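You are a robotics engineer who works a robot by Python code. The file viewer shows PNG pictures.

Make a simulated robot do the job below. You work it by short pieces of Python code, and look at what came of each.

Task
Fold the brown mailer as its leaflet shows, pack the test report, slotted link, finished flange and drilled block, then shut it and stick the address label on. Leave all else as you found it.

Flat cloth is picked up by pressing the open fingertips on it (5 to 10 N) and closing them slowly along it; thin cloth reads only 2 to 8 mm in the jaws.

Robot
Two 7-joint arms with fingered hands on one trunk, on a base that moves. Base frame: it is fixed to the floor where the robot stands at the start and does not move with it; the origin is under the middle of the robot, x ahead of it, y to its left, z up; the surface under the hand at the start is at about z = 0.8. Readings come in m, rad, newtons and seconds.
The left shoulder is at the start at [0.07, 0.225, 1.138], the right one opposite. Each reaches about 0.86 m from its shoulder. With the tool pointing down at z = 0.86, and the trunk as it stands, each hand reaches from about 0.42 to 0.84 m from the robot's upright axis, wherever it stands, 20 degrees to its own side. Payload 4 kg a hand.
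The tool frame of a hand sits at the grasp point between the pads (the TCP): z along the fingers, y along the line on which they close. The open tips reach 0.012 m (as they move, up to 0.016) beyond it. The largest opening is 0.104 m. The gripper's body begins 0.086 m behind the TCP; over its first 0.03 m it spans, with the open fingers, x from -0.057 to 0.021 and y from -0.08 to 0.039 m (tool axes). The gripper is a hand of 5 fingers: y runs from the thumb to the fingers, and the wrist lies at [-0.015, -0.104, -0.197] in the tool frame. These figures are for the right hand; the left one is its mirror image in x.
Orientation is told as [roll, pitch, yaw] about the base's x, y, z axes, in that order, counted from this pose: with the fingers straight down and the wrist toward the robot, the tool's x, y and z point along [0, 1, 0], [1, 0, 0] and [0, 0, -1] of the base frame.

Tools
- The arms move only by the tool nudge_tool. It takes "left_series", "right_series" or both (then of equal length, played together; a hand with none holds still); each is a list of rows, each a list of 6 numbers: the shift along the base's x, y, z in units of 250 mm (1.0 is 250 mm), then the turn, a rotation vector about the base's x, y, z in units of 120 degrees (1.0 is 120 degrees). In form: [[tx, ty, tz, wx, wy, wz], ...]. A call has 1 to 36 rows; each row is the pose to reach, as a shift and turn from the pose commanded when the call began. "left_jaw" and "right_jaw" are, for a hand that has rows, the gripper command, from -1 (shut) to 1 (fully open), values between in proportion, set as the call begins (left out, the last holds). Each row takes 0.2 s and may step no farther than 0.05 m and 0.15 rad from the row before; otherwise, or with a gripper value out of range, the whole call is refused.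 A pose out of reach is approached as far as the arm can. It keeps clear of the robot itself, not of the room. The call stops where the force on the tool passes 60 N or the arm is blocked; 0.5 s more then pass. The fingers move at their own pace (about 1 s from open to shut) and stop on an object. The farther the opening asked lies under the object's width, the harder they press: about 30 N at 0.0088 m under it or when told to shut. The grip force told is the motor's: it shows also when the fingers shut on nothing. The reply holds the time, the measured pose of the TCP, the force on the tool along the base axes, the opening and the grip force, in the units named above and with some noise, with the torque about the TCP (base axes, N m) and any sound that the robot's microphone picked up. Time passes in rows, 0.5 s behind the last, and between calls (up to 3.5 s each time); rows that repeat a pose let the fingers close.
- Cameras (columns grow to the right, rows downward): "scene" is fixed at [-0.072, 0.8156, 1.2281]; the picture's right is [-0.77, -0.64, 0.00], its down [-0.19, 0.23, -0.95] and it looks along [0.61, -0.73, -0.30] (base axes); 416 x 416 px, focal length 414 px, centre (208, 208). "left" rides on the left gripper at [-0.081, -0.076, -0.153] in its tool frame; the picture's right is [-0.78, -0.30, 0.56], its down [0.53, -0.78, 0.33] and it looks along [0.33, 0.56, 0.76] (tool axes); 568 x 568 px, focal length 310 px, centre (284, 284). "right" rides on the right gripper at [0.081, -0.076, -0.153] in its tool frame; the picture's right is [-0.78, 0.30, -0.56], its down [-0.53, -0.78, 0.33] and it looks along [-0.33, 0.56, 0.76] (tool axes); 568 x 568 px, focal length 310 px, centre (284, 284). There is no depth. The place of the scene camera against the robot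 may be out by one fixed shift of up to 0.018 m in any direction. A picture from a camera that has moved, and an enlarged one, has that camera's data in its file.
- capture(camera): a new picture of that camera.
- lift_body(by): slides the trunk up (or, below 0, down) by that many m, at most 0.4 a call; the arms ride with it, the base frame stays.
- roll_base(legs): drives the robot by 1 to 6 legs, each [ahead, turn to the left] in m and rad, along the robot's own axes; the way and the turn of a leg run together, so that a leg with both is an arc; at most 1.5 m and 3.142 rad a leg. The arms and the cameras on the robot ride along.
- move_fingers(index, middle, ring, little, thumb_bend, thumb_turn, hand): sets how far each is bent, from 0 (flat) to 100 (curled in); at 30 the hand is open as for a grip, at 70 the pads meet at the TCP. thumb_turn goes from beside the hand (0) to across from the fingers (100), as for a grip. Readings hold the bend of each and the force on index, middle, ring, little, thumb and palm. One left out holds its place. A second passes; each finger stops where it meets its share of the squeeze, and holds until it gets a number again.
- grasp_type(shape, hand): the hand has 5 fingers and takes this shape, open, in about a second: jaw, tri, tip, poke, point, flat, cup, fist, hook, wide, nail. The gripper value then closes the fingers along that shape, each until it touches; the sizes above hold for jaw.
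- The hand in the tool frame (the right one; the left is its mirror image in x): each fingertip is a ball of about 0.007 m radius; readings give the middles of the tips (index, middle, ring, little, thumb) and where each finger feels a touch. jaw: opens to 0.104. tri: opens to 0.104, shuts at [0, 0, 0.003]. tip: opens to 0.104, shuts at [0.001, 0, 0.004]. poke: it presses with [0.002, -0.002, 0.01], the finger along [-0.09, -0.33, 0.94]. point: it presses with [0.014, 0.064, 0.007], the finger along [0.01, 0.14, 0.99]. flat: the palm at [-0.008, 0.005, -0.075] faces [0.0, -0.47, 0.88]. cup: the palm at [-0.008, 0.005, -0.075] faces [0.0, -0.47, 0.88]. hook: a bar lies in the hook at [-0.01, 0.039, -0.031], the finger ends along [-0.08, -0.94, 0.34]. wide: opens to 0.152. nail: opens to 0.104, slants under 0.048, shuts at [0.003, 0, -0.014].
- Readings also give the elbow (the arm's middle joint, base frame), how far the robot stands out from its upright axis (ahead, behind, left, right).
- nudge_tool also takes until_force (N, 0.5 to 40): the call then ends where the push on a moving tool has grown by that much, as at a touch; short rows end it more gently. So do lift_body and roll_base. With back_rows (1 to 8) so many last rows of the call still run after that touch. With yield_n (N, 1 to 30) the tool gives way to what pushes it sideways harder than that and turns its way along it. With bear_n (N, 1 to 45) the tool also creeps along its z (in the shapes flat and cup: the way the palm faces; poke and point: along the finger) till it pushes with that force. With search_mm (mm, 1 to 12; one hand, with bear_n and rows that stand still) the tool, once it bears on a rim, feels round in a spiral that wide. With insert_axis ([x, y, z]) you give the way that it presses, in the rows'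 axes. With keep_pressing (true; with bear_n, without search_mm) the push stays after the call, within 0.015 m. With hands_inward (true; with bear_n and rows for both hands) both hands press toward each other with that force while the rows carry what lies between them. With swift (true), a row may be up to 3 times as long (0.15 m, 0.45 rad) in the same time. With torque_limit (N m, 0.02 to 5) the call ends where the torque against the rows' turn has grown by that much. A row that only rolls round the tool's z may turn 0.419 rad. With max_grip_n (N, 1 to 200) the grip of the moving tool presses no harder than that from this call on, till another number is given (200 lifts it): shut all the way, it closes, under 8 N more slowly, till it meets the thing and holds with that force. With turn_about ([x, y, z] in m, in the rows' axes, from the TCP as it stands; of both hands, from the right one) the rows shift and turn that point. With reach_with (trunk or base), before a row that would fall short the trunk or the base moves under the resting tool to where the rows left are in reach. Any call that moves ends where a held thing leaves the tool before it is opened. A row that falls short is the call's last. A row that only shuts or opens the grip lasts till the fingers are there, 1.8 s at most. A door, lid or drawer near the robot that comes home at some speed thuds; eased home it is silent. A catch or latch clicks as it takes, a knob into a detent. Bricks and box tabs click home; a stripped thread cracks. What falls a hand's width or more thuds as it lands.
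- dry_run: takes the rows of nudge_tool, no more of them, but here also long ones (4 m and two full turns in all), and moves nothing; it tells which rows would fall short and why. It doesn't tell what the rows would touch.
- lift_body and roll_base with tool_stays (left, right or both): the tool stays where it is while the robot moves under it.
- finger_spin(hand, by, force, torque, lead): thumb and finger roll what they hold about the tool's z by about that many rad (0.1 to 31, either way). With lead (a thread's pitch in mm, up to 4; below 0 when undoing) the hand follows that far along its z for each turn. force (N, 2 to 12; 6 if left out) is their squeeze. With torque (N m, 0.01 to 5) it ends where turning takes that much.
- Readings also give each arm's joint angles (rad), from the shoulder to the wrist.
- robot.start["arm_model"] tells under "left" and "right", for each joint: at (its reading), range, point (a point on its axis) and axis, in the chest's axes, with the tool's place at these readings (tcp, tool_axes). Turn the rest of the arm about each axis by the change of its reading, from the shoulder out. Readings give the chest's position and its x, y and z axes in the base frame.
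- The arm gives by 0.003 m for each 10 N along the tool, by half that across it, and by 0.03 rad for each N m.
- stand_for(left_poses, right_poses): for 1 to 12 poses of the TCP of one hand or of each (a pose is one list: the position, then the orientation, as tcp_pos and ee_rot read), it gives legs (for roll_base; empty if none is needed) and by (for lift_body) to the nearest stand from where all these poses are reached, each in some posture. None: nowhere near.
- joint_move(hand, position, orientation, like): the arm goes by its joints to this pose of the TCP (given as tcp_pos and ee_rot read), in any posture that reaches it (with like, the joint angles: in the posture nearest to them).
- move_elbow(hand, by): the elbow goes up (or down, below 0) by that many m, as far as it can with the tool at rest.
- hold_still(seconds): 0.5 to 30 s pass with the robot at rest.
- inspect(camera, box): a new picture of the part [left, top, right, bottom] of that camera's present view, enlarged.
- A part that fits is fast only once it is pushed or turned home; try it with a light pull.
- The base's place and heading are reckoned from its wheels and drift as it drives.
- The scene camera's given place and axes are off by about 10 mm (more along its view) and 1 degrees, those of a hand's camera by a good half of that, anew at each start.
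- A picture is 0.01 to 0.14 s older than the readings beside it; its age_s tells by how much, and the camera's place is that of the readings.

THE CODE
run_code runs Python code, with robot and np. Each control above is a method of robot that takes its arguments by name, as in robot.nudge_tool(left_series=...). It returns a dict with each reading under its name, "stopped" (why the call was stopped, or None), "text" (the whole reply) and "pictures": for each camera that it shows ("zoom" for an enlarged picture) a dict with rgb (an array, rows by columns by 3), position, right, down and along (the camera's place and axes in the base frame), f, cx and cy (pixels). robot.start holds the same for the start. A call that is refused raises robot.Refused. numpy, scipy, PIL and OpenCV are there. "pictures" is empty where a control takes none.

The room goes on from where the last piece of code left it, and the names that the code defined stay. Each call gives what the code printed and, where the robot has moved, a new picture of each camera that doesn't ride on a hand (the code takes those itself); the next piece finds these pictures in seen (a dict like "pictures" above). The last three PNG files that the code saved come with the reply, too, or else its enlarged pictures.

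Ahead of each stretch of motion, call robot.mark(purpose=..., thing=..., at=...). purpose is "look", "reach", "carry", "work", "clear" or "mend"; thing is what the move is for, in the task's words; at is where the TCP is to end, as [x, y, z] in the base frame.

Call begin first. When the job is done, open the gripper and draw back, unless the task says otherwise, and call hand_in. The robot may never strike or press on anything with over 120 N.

Request:
begin()

```text
The code runs in /workdir/runs/start0.
time: 0.0
left_tcp_pos: [0.5353, -0.0844, 1.0734]
left_ee_rot: [0.001, 0.0, 0.0]
left_ft_force: [0.2, 1.0, 0.9]
left_ft_torque: [-0.01, 0.0, 0.04]
left_opening: 0.1036
left_gripper_force: 0.0
left_shape: jaw
left_bend: [30.0, 30.0, 30.0, 30.0, 30.0, 97.0]
left_finger forces: [0.1, 0.0, 0.1, 0.0, 0.1, 0.0]
left_fingertips: [[-0.0064, 0.0582, 0.0028], [0.0112, 0.0584, 0.0039], [0.0274, 0.0602, -0.0002], [0.0431, 0.0561, -0.0194], [0.0001, -0.0598, 0.0016]]
left_joint angles: [1.799, 0.087, -1.428, 1.559, -1.988, 1.662, -1.721]
left_elbow: [0.3918, 0.2322, 1.2139]
right_tcp_pos: [0.4181, -0.4557, 0.9656]
right_ee_rot: [0.001, 0.0, 0.001]
right_ft_force: [0.1, 0.2, 0.0]
right_ft_torque: [-0.03, 0.01, 0.0]
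right_opening: 0.1036
right_gripper_force: 0.1
right_shape: jaw
right_bend: [30.0, 30.0, 30.0, 30.0, 30.0, 97.0]
right_finger forces: [0.0, 0.1, 0.0, 0.0, 0.0, 0.0]
right_fingertips: [[0.0071, 0.057, 0.0023], [-0.0102, 0.059, 0.0035], [-0.0283, 0.0588, 0.0], [-0.0434, 0.0565, -0.0188], [0.0, -0.0589, 0.0015]]
right_joint angles: [-0.129, 2.555, -0.625, 2.129, 0.824, 0.119, 1.496]
right_elbow: [0.1196, -0.4167, 1.4015]
trunk travel left (down, up): [-0.633, 0.307]
robot x, y, heading: [-0.0016, 0.0006, -0.0]
stands out: [0.611, 0.27, 0.308, 0.517]
chest position: [0.0009, -0.0008, 1.1376]
chest axes: [[1.0, 0.0, -0.0002], [0.0, 1.0, 0.0002], [0.0002, -0.0002, 1.0]]
at 0 s; pictures: scene
```

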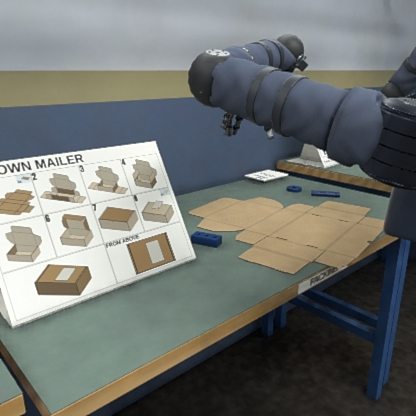

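```python
from PIL import Image
import os, json
print(robot.start.keys())
print(robot.start['arm_model'])
def save(p,name,scale=1):
    im=Image.fromarray(np.asarray(p['rgb']).astype(np.uint8))
    if scale!=1: im=im.resize((int(im.width*scale),int(im.height*scale)),Image.LANCZOS)
    im.save(name)
r=robot.capture(camera='left'); L0=r['pictures']['left']; print(r['text'])
r=robot.capture(camera='right'); R0=r['pictures']['right']; print(r['text'])
r=robot.inspect(camera='scene',box=[0,130,208,338]); Z=r['pictures']['zoom']; print(Z['rgb'].shape)
save(L0,'L0.png',1.5);save(R0,'R0.png',1.5);save(Z,'Z0.png',2)
print({k:v for k,v in L0.items() if k!='rgb'})
print({k:v for k,v in Z.items() if k!='rgb'})
```

```text
dict_keys(['stopped', 'text', 'time', 'left_tcp_pos', 'left_ee_rot', 'left_ft_force', 'left_ft_torque', 'left_opening', 'left_gripper_force', 'left_shape', 'left_bend', 'left_finger forces', 'left_fingertips', 'left_joint angles', 'left_elbow', 'right_tcp_pos', 'right_ee_rot', 'right_ft_force', 'right_ft_torque', 'right_opening', 'right_gripper_force', 'right_shape', 'right_bend', 'right_finger forces', 'right_fingertips', 'right_joint angles', 'right_elbow', 'trunk travel left (down, up)', 'robot x, y, heading', 'stands out', 'chest position', 'chest axes', 'pictures', 'arm_model'])
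{'left': {'at': [1.80013, 0.08762, -1.4275, 1.55788, -1.98863, 1.66155, -1.72037], 'range': [[-1.15192, 2.96706], [-0.40143, 2.56563], [-2.56563, 2.56563], [0.03491, 2.51327], [-2.86234, 2.86234], [-2.00713, 2.00713], [-3.00197, 3.00197]], 'point': [[0.0698, 0.1552, 0.0001], [0.0698, 0.2252, 0.0], [0.1658, 0.2339, 0.0225], [0.391, 0.2344, 0.078], [0.4167, 0.1387, 0.0985], [0.4303, -0.0689, 0.1327], [0.4634, -0.0689, 0.0887]], 'axis': [[0.0, -1.0, 0.0002], [-0.2275, 0.0002, 0.9738], [-0.9701, -0.0875, -0.2266], [0.2373, -0.1425, -0.9609], [-0.0644, 0.9847, -0.1619], [0.7896, 0.1495, 0.5951], [-0.6018, -0.0002, 0.7986]], 'slides': [False, False, False, False, False, False, False], 'tcp': [0.5348, -0.0839, -0.0646], 'tool_axes': [[-0.0005, 1.0, -0.0002], [1.0, 0.0005, 0.0], [0.0, -0.0002, -1.0]]}, 'right': {'at': [-0.12863, 2.55481, -0.62448, 2.12983, 0.82397, 0.11956, 1.49592], 'range': [[-1.15192, 2.96706], [-0.40143, 2.56563], [-2.56563, 2.56563], [0.03491, 2.51327], [-2.86234, 2.86234], [-2.00713, 2.00713], [-3.00197, 3.00197]], 'point': [[0.0698, -0.1548, 0.0001], [0.0698, -0.2248, 0.0001], [0.0804, -0.2796, 0.0819], [0.1203, -0.4172, 0.2642], [0.1888, -0.4436, 0.1945], [0.3132, -0.4687, 0.0262], [0.3463, -0.4687, -0.0177]], 'axis': [[0.0, -1.0, 0.0002], [-0.9918, 0.0, 0.1281], [0.1067, -0.5535, 0.826], [0.6374, 0.6757, 0.3705], [0.5903, -0.1192, -0.7983], [0.7964, -0.0748, 0.6001], [0.6018, -0.0003, -0.7987]], 'slides': [False, False, False, False, False, False, False], 'tcp': [0.4176, -0.4537, -0.171], 'tool_axes': [[0.0002, 1.0, -0.0002], [1.0, -0.0002, -0.0001], [-0.0001, -0.0002, -1.0]]}}
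taken
taken
(416, 416, 3)
{'position': array([ 0.4588, -0.1663,  1.2258]), 'right': array([-0.2968, -0.7753, -0.5575]), 'down': array([-0.7763,  0.5359, -0.3319]), 'along': array([ 0.5561,  0.3343, -0.7609]), 'f': 309.7, 'cx': 284.0, 'cy': 284.0, 'age_s': 0.037}
{'position': array([-0.072 ,  0.8156,  1.2281]), 'right': array([-0.7685, -0.6398,  0.    ]), 'down': array([-0.1947,  0.2339, -0.9526]), 'along': array([ 0.6095, -0.7321, -0.3043]), 'f': 828.8, 'cx': 416.0, 'cy': 156.0, 'age_s': 0.05}
at 0 s; pictures: L0.png, R0.png, Z0.png
```

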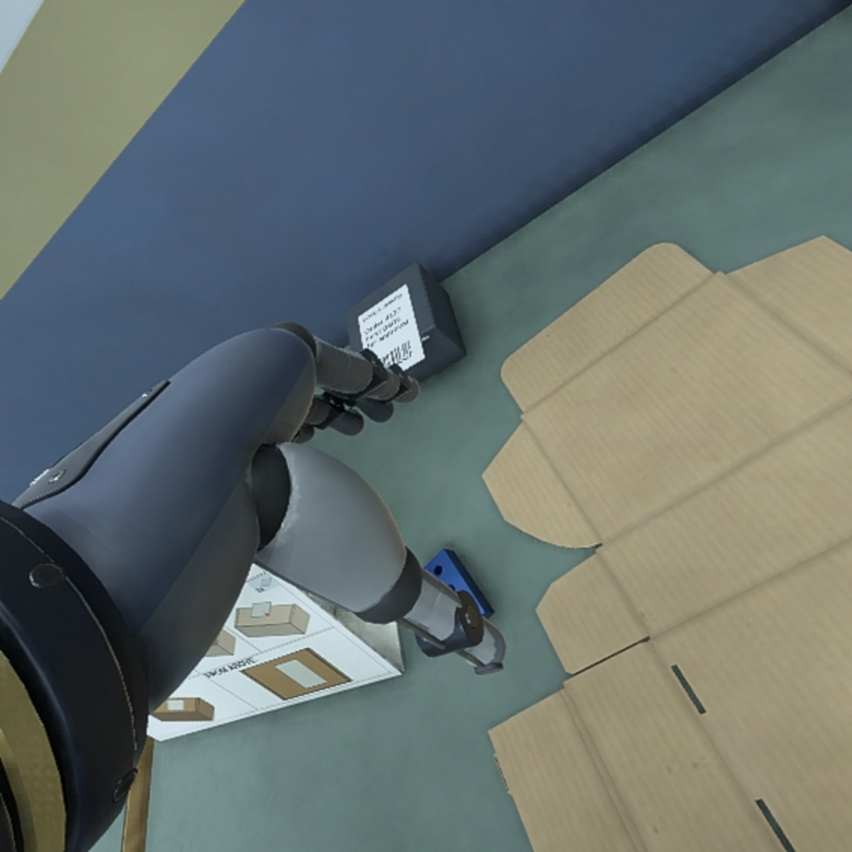

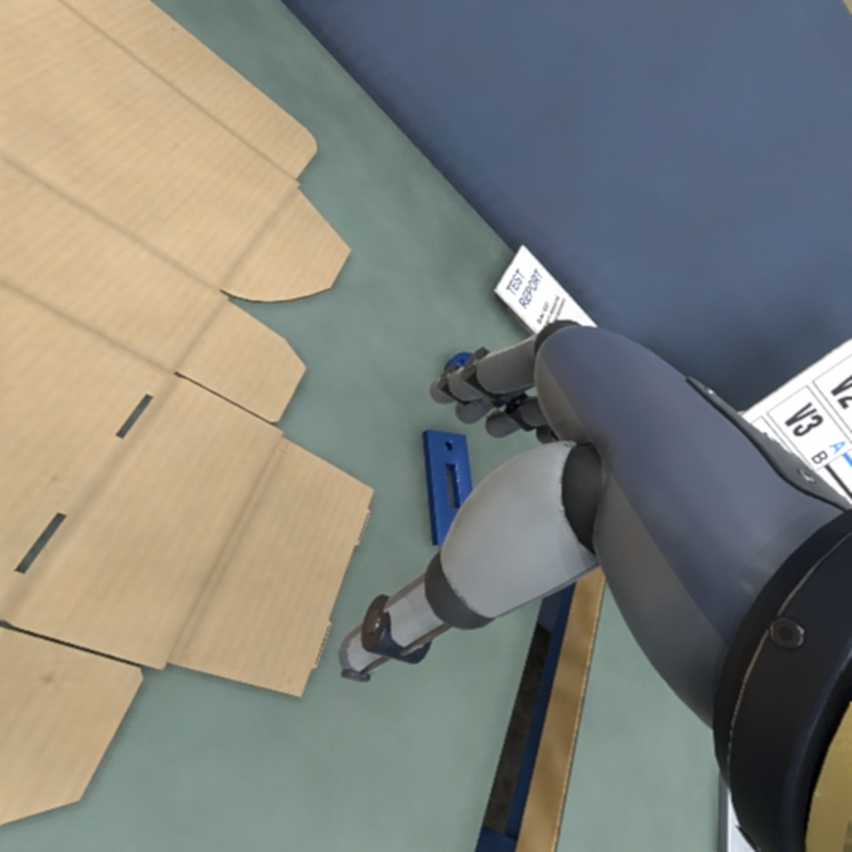

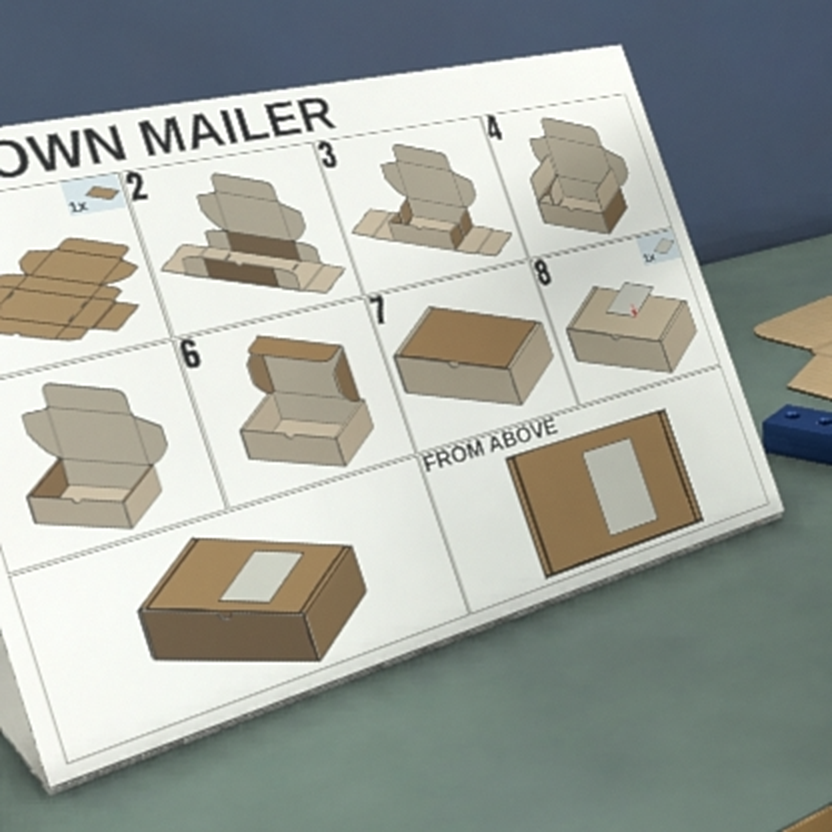

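```python
def insp(cam,box,name,scale=2):
    r=robot.inspect(camera=cam,box=box); Z=r['pictures']['zoom']; save(Z,name,scale); return Z
insp('scene',[30,160,100,230],'a.png',2.2)
insp('scene',[85,150,155,220],'b.png',2.2)
insp('scene',[0,205,70,275],'c.png',2.2)
```

```text
at 0 s; pictures: a.png, b.png, c.png
```

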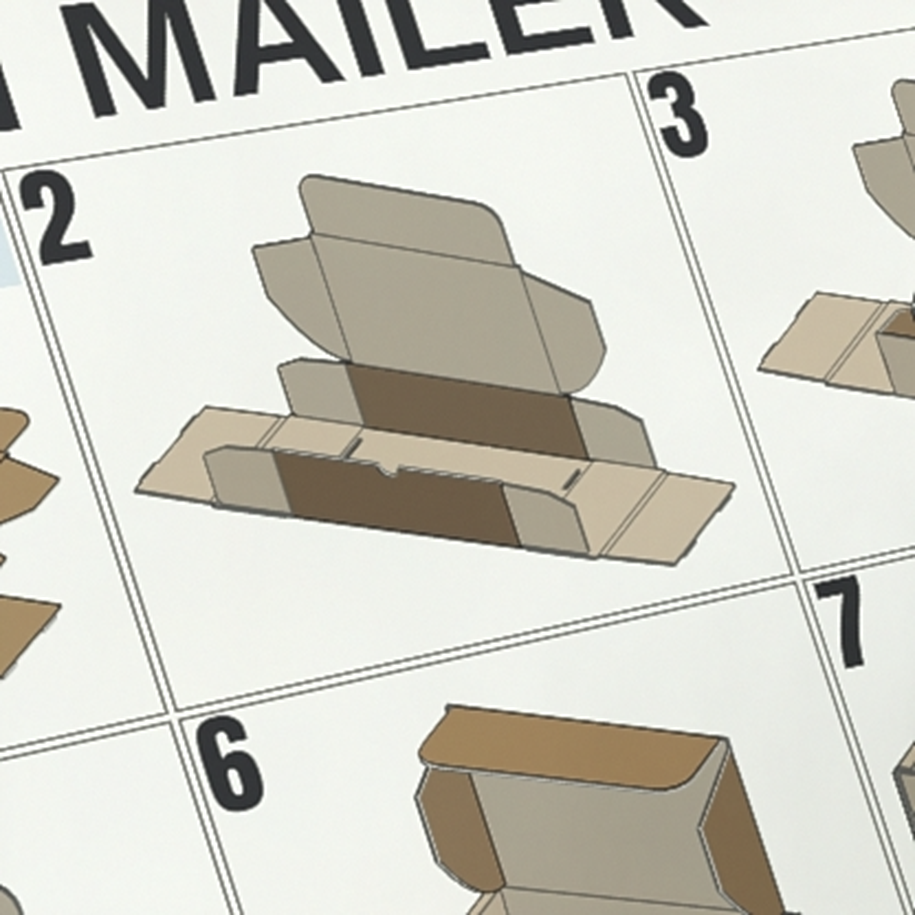

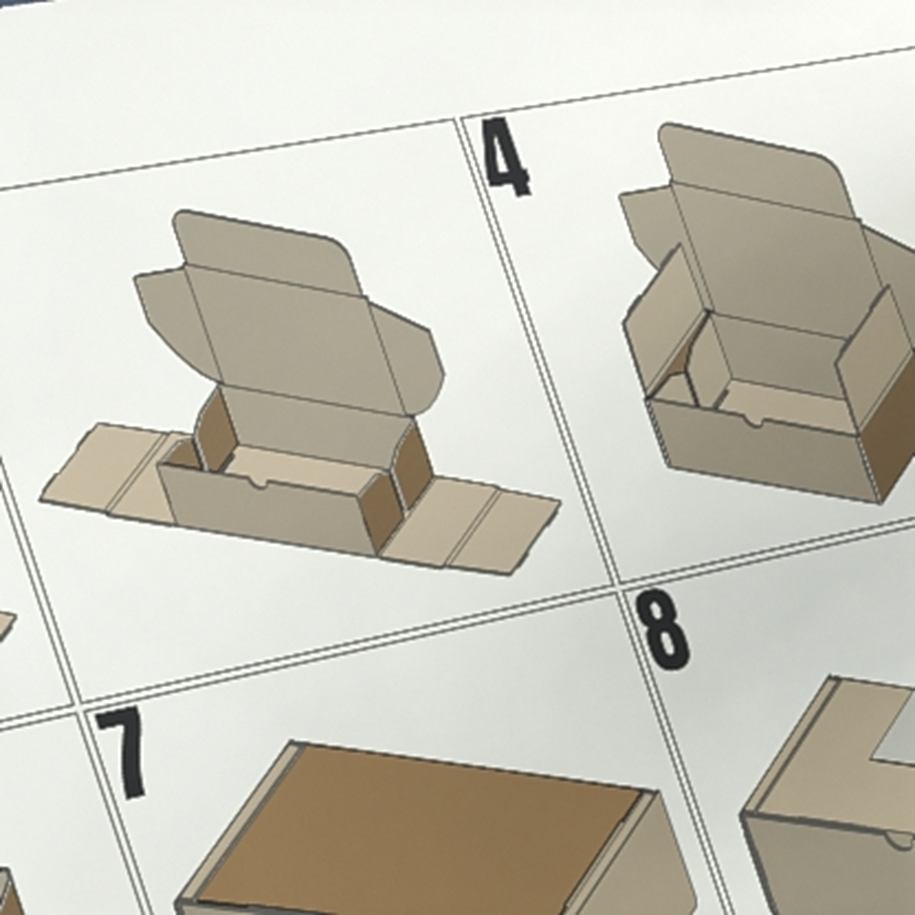

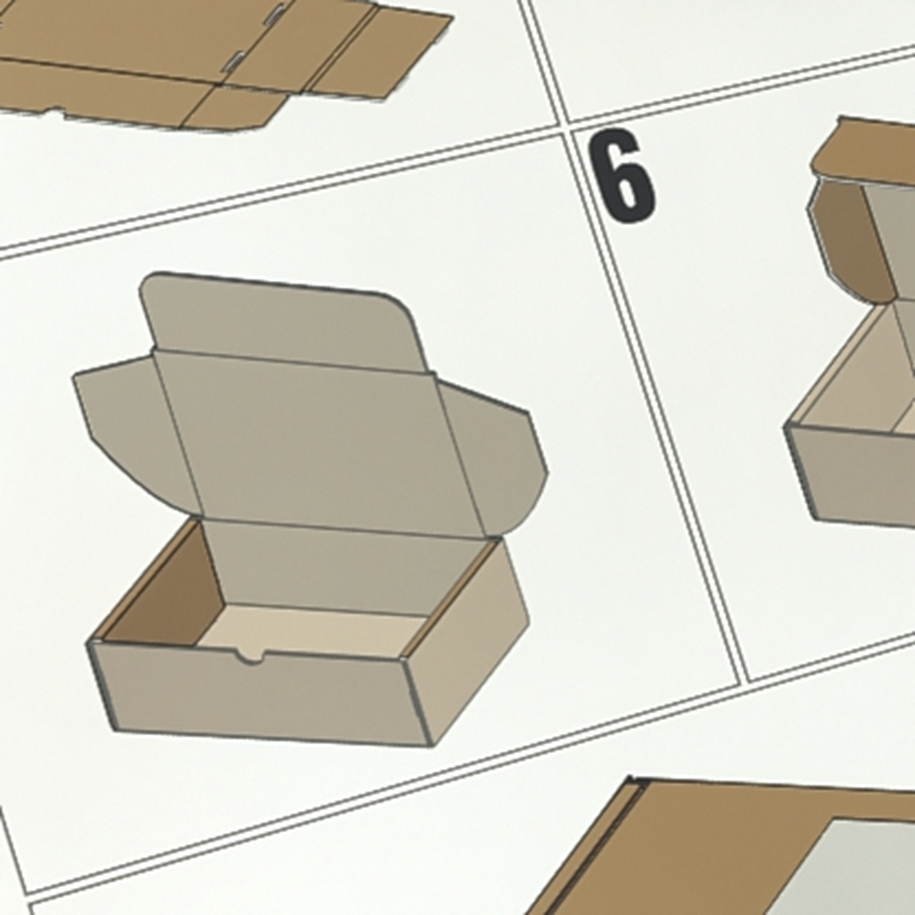

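```python
insp('scene',[50,195,120,265],'a.png',2.2)
insp('scene',[115,150,185,220],'b.png',2.2)
insp('scene',[115,215,185,285],'c.png',2.2)
```

```text
at 0 s; pictures: a.png, b.png, c.png
```

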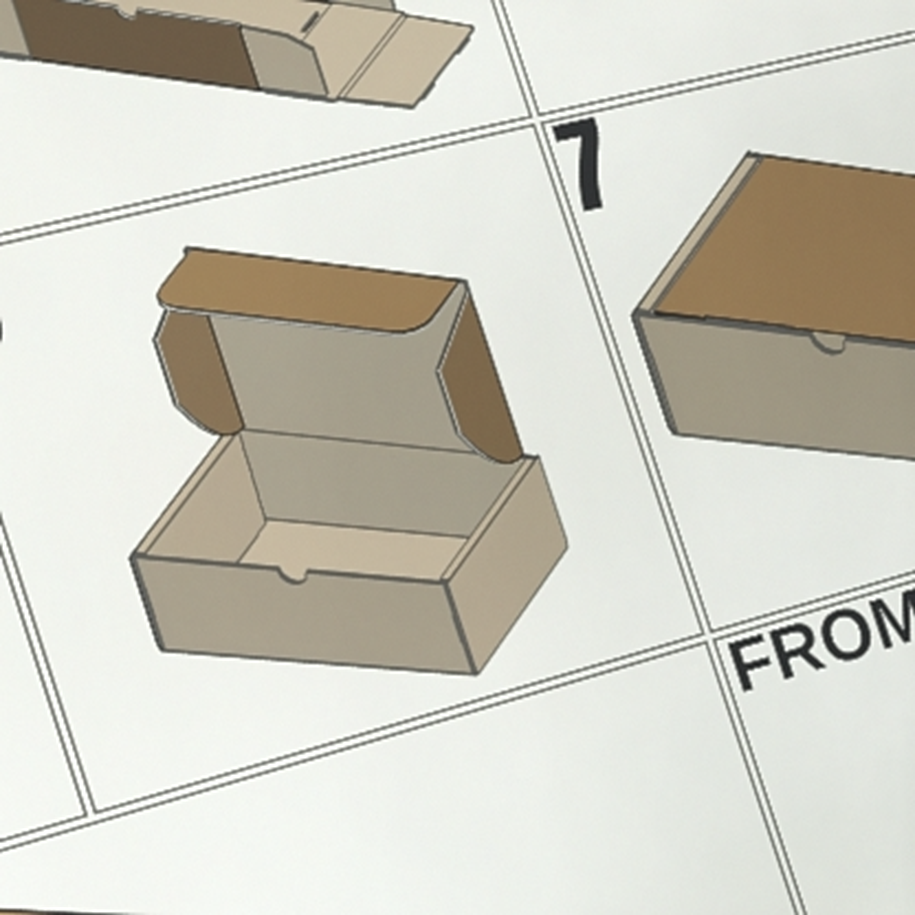

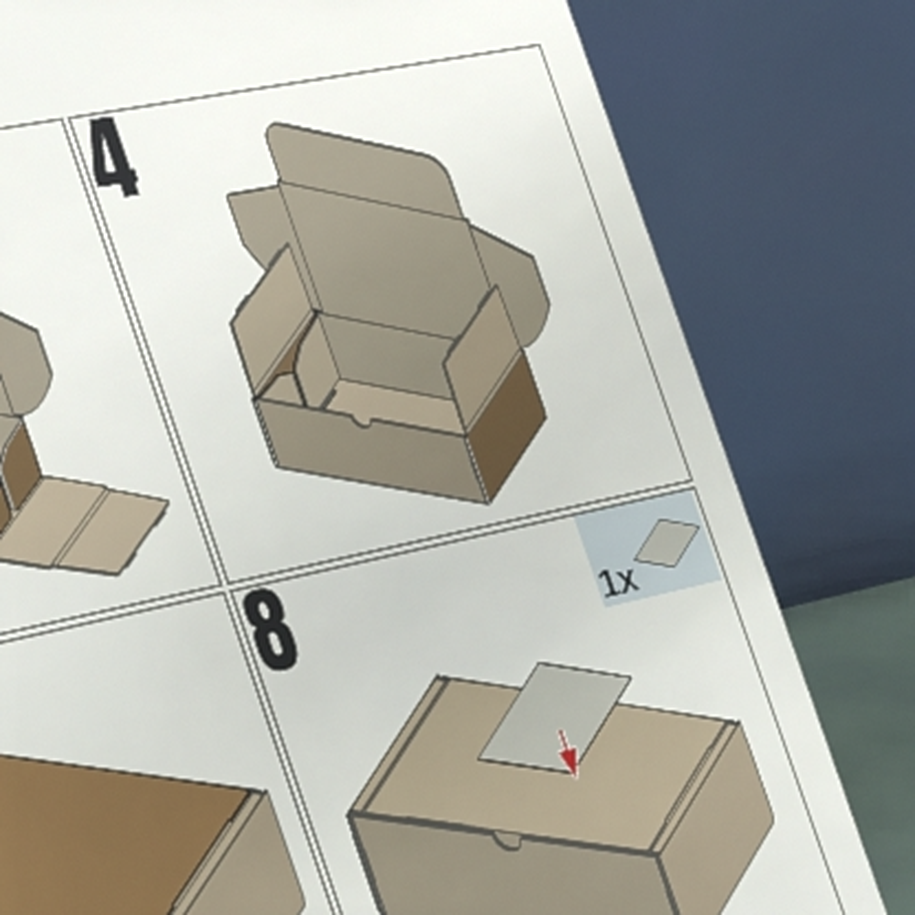

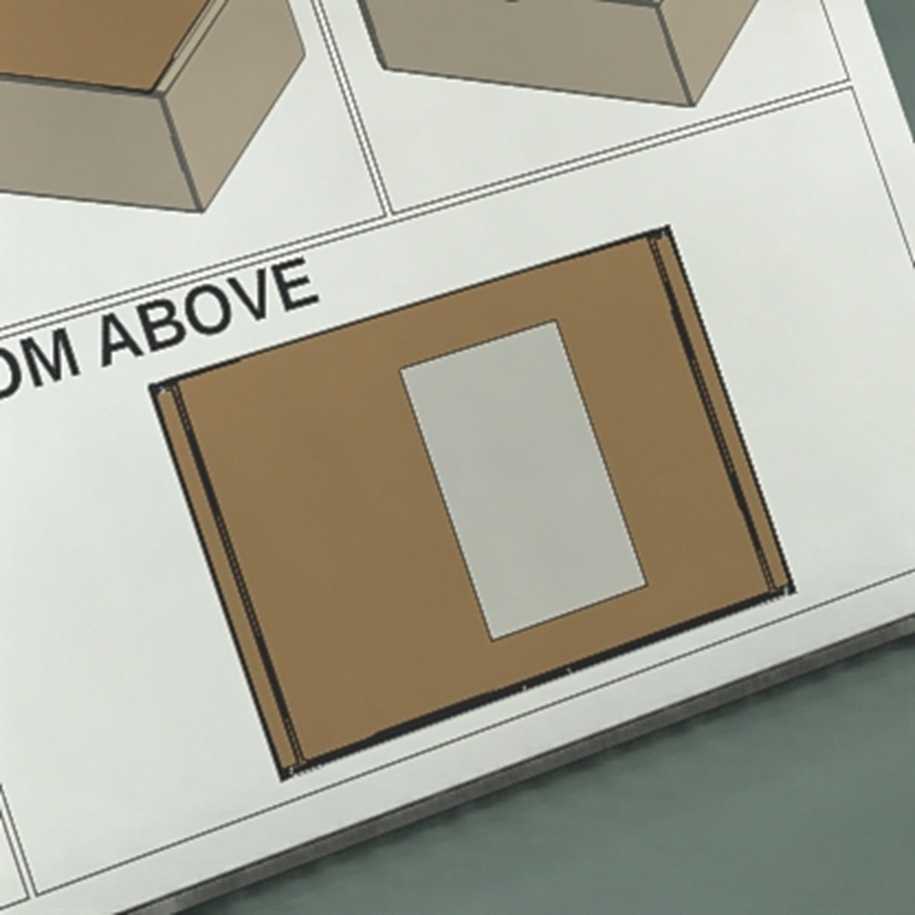

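```python
insp('scene',[180,120,400,340],'a.png',2.4)
insp('scene',[230,130,350,250],'b.png',2.2)
insp('scene',[0,160,70,230],'c.png',2.2)
```

```text
at 0 s; pictures: a.png, b.png, c.png
```

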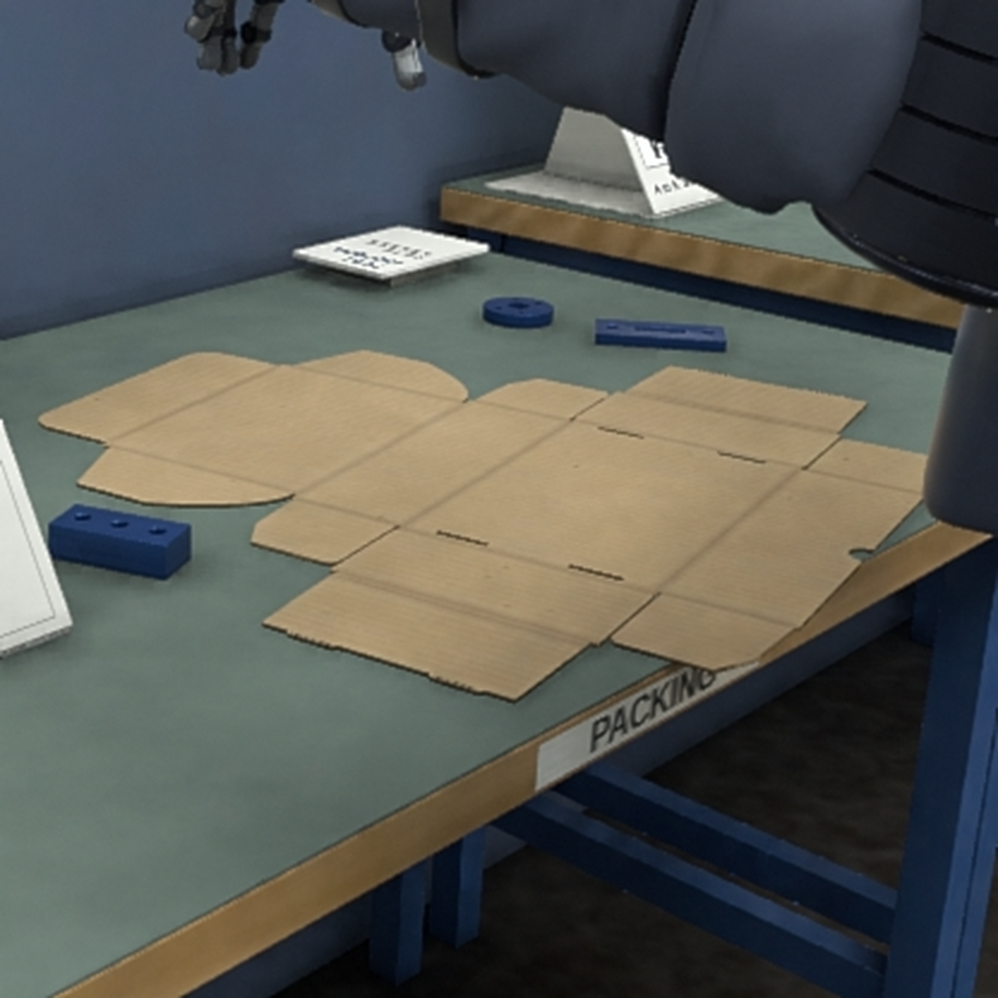

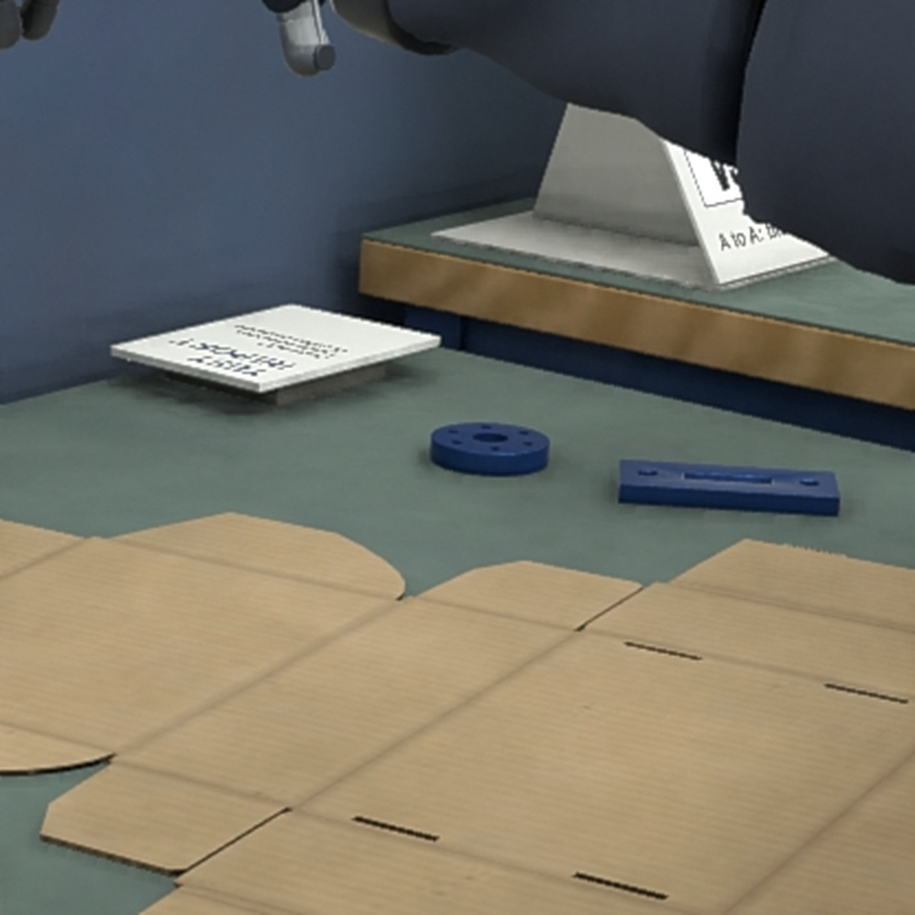

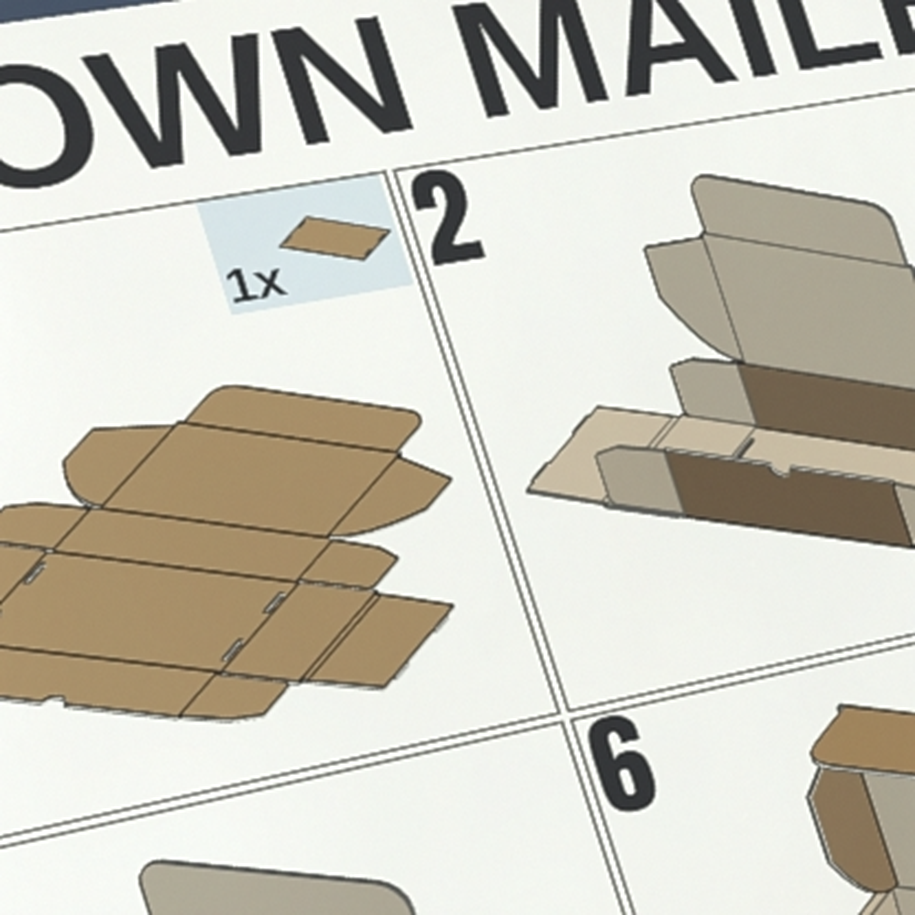

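```python
import cv2
from scipy.spatial.transform import Rotation as Rot
from scipy.optimize import least_squares
def proj(p,P):
    P=np.asarray(P,float); d=P-p['position']
    z=d@p['along']
    return np.stack([p['cx']+p['f']*(d@p['right'])/z, p['cy']+p['f']*(d@p['down'])/z],-1)
def ray(p,u,v):
    d=p['along']+p['right']*(u-p['cx'])/p['f']+p['down']*(v-p['cy'])/p['f']; return d/np.linalg.norm(d)
def onz(p,u,v,z):
    d=ray(p,u,v); return p['position']+d*(z-p['position'][2])/d[2]
def ortho(p,z,xr,yr,res=0.001,grid=0.05):
    xs=np.arange(xr[1],xr[0],-res); ys=np.arange(yr[1],yr[0],-res)
    X,Y=np.meshgrid(xs,ys,indexing='ij')
    P=np.stack([X,Y,np.full_like(X,z)],-1)
    uv=proj(p,P).astype(np.float32)
    bad=((P-p['position'])@p['along'])<0
    im=cv2.remap(np.ascontiguousarray(p['rgb']).astype(np.uint8),uv[...,0]-0.5,uv[...,1]-0.5,cv2.INTER_CUBIC)
    im[bad]=0
    if grid:
        for x in np.arange(np.ceil(xr[0]/grid)*grid,xr[1],grid):
            i=int(round((xr[1]-x)/res)); 
            for y in np.arange(np.ceil(yr[0]/grid)*grid,yr[1],grid):
                j=int(round((yr[1]-y)/res)); cv2.drawMarker(im,(j,i),(255,0,0),cv2.MARKER_CROSS,7,1)
            cv2.putText(im,'%.2f'%x,(2,i-2),cv2.FONT_HERSHEY_SIMPLEX,0.4,(255,255,0),1)
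        for y in np.arange(np.ceil(yr[0]/grid)*grid,yr[1],grid):
            j=int(round((yr[1]-y)/res)); cv2.putText(im,'%.2f'%y,(j-15,12),cv2.FONT_HERSHEY_SIMPLEX,0.4,(255,255,0),1)
    return im
S0=robot.inspect(camera='scene',box=[180,120,400,340])['pictures']['zoom']
for n,p in [('a',L0),('b',R0),('c',S0)]:
    Image.fromarray(ortho(p,0.8,(0.15,0.95),(-0.7,0.45),0.001)).save(n+'.png')
```

```text
at 0 s; pictures: a.png, b.png, c.png
```

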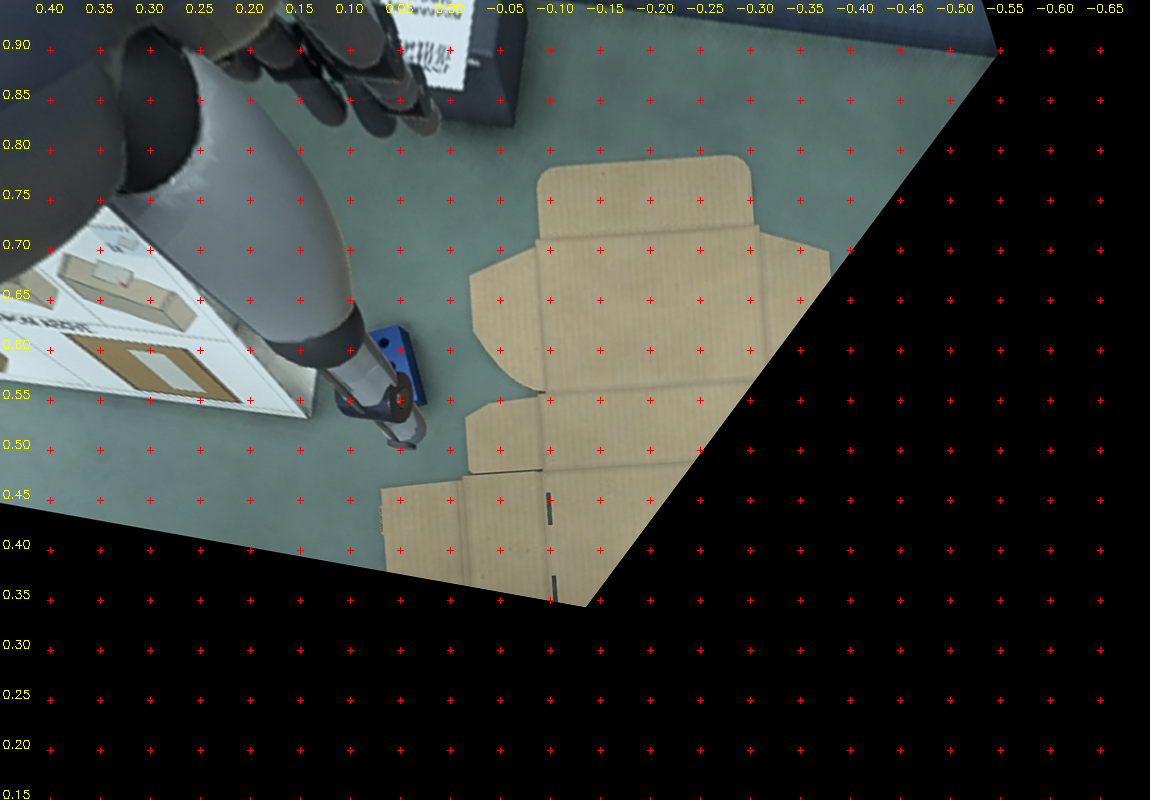

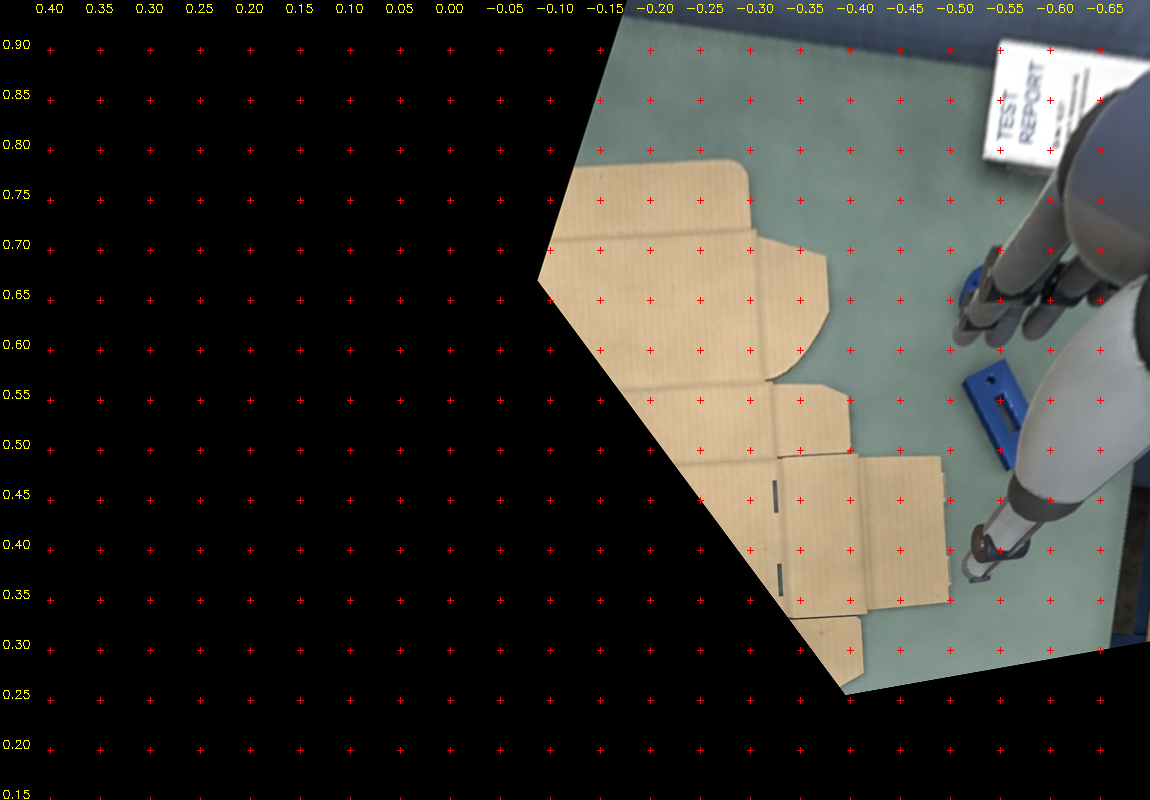

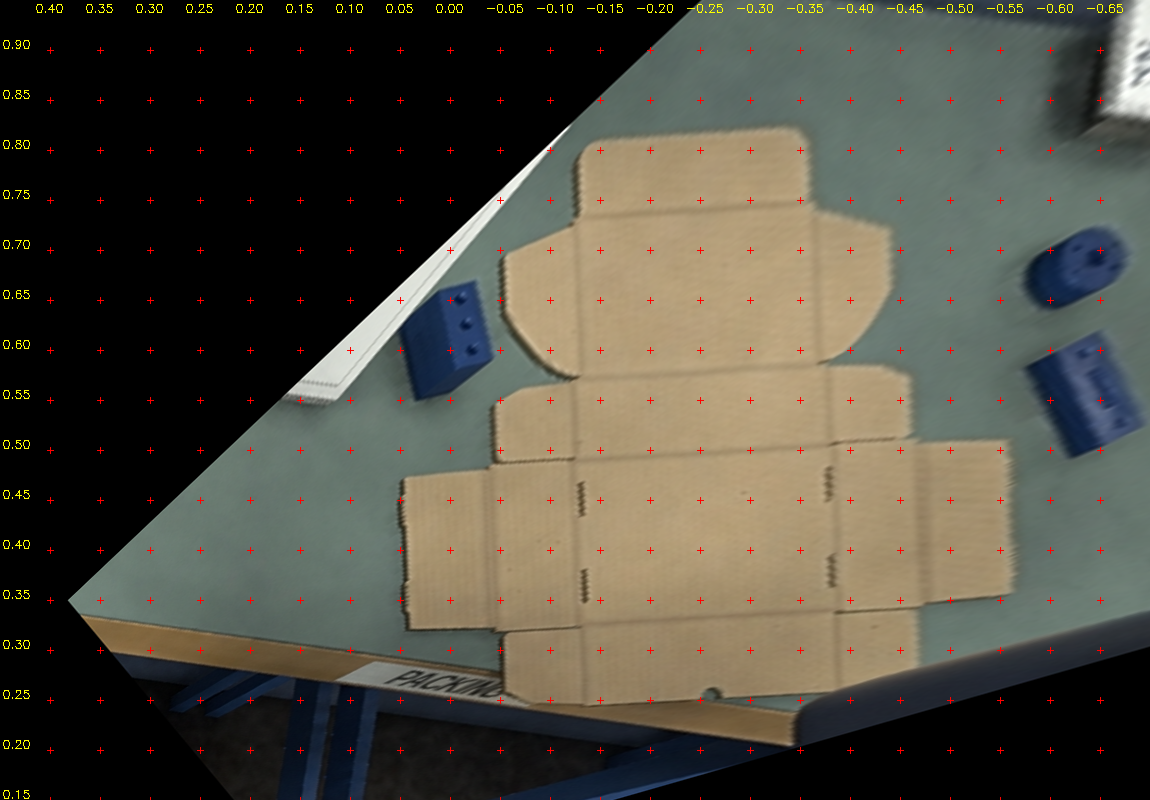

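```python
import time
A1=insp('left',[215,160,335,280],'a.png',1.6)
A2=insp('right',[160,270,300,410],'b.png',1.6)
A3=insp('scene',[225,215,305,295],'c.png',2.2)
```

```text
at 0 s; pictures: a.png, b.png, c.png
```

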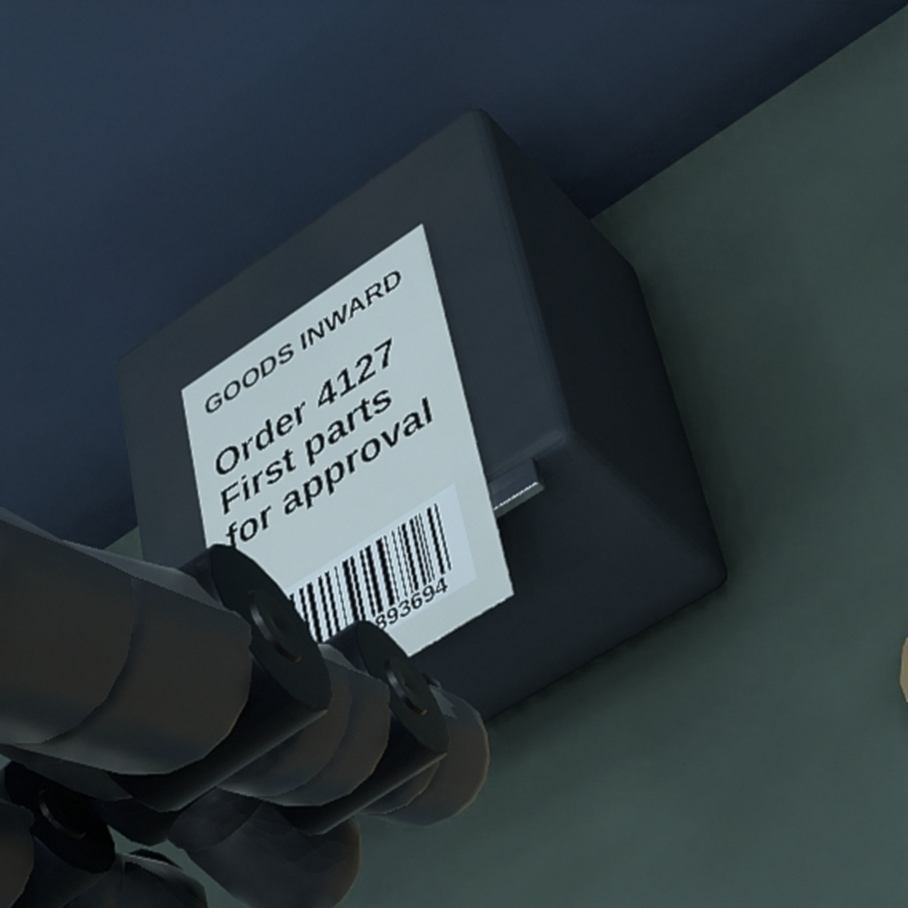

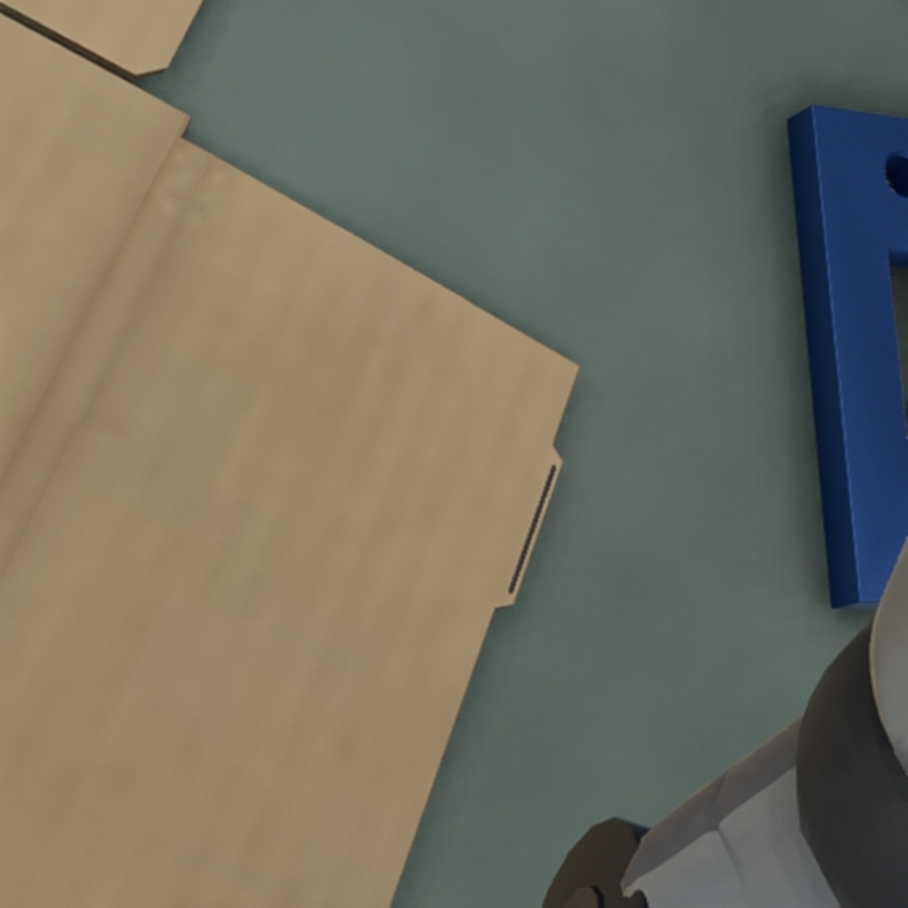

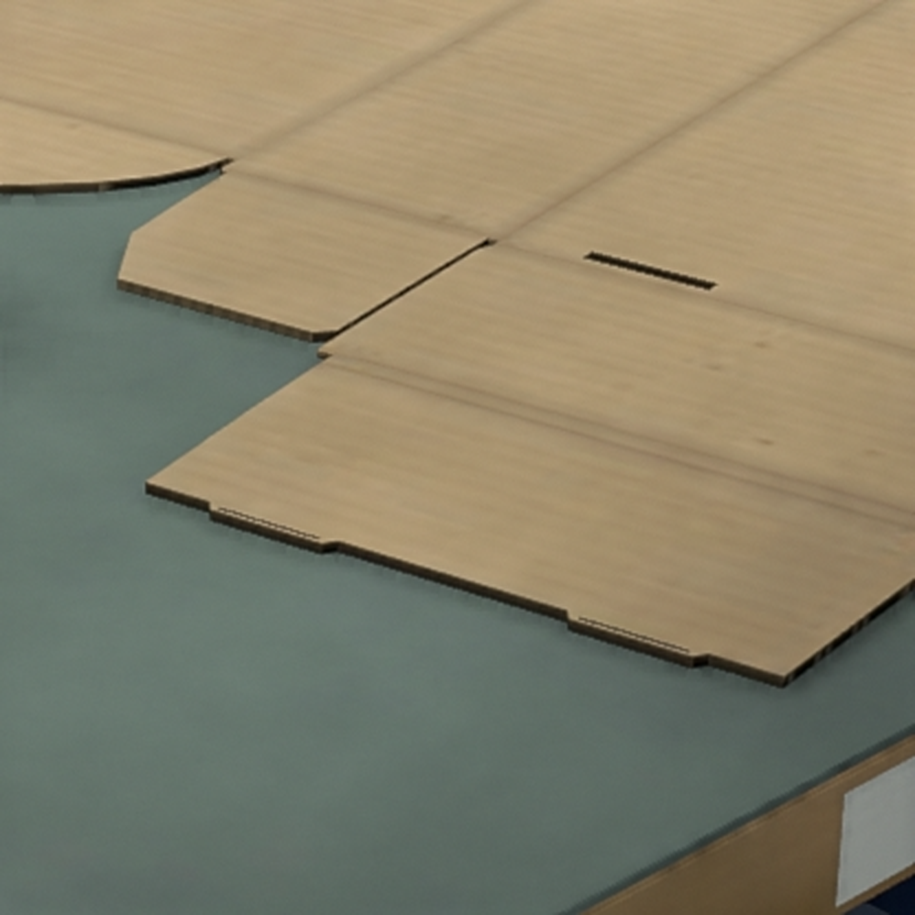

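```python
def hires(cam,k=3):
    n=416 if cam=='scene' else 568
    base=robot.capture(camera=cam)['pictures'][cam]
    out=np.zeros((n*k,n*k,3),np.float32)
    edges=np.round(np.linspace(0,n,k+1)).astype(int)
    big=cv2.resize(np.asarray(base['rgb']).astype(np.float32),(n*k,n*k),interpolation=cv2.INTER_CUBIC)
    w=int(np.ceil(n/k))
    for i in range(k):
        for j in range(k):
            x0=min(edges[j],n-w); y0=min(edges[i],n-w)
            z=robot.inspect(camera=cam,box=[int(x0),int(y0),int(x0+w),int(y0+w)])['pictures']['zoom']
            s=z['f']/base['f']
            U,V=np.meshgrid(np.arange(x0*k,(x0+w)*k)+0.5,np.arange(y0*k,(y0+w)*k)+0.5)
            u=(U/k-base['cx'])*s+z['cx']-0.5; v=(V/k-base['cy'])*s+z['cy']-0.5
            t=cv2.remap(np.asarray(z['rgb']).astype(np.float32),u.astype(np.float32),v.astype(np.float32),cv2.INTER_CUBIC,borderMode=cv2.BORDER_REPLICATE)
            ref=big[y0*k:(y0+w)*k,x0*k:(x0+w)*k]
            t*=ref.mean((0,1))/np.maximum(t.mean((0,1)),1)
            out[y0*k:(y0+w)*k,x0*k:(x0+w)*k]=t
    p=dict(base); p['rgb']=np.clip(out,0,255).astype(np.uint8); p['f']=base['f']*k; p['cx']=base['cx']*k; p['cy']=base['cy']*k
    return p
t0=time.time()
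HL0=hires('left',3); HR0=hires('right',3); HS0=hires('scene',5)
print(time.time()-t0)
Image.fromarray(ortho(HL0,0.802,(0.32,0.82),(-0.41,0.1),0.0005)).save('a.png')
Image.fromarray(ortho(HR0,0.802,(0.24,0.82),(-0.6,-0.08),0.0005)).save('b.png')
Image.fromarray(ortho(HS0,0.815,(0.2,0.82),(-0.56,0.12),0.0006)).save('c.png')
```

```text
22.887170553207397
at 0 s; pictures: a.png, b.png, c.png
```

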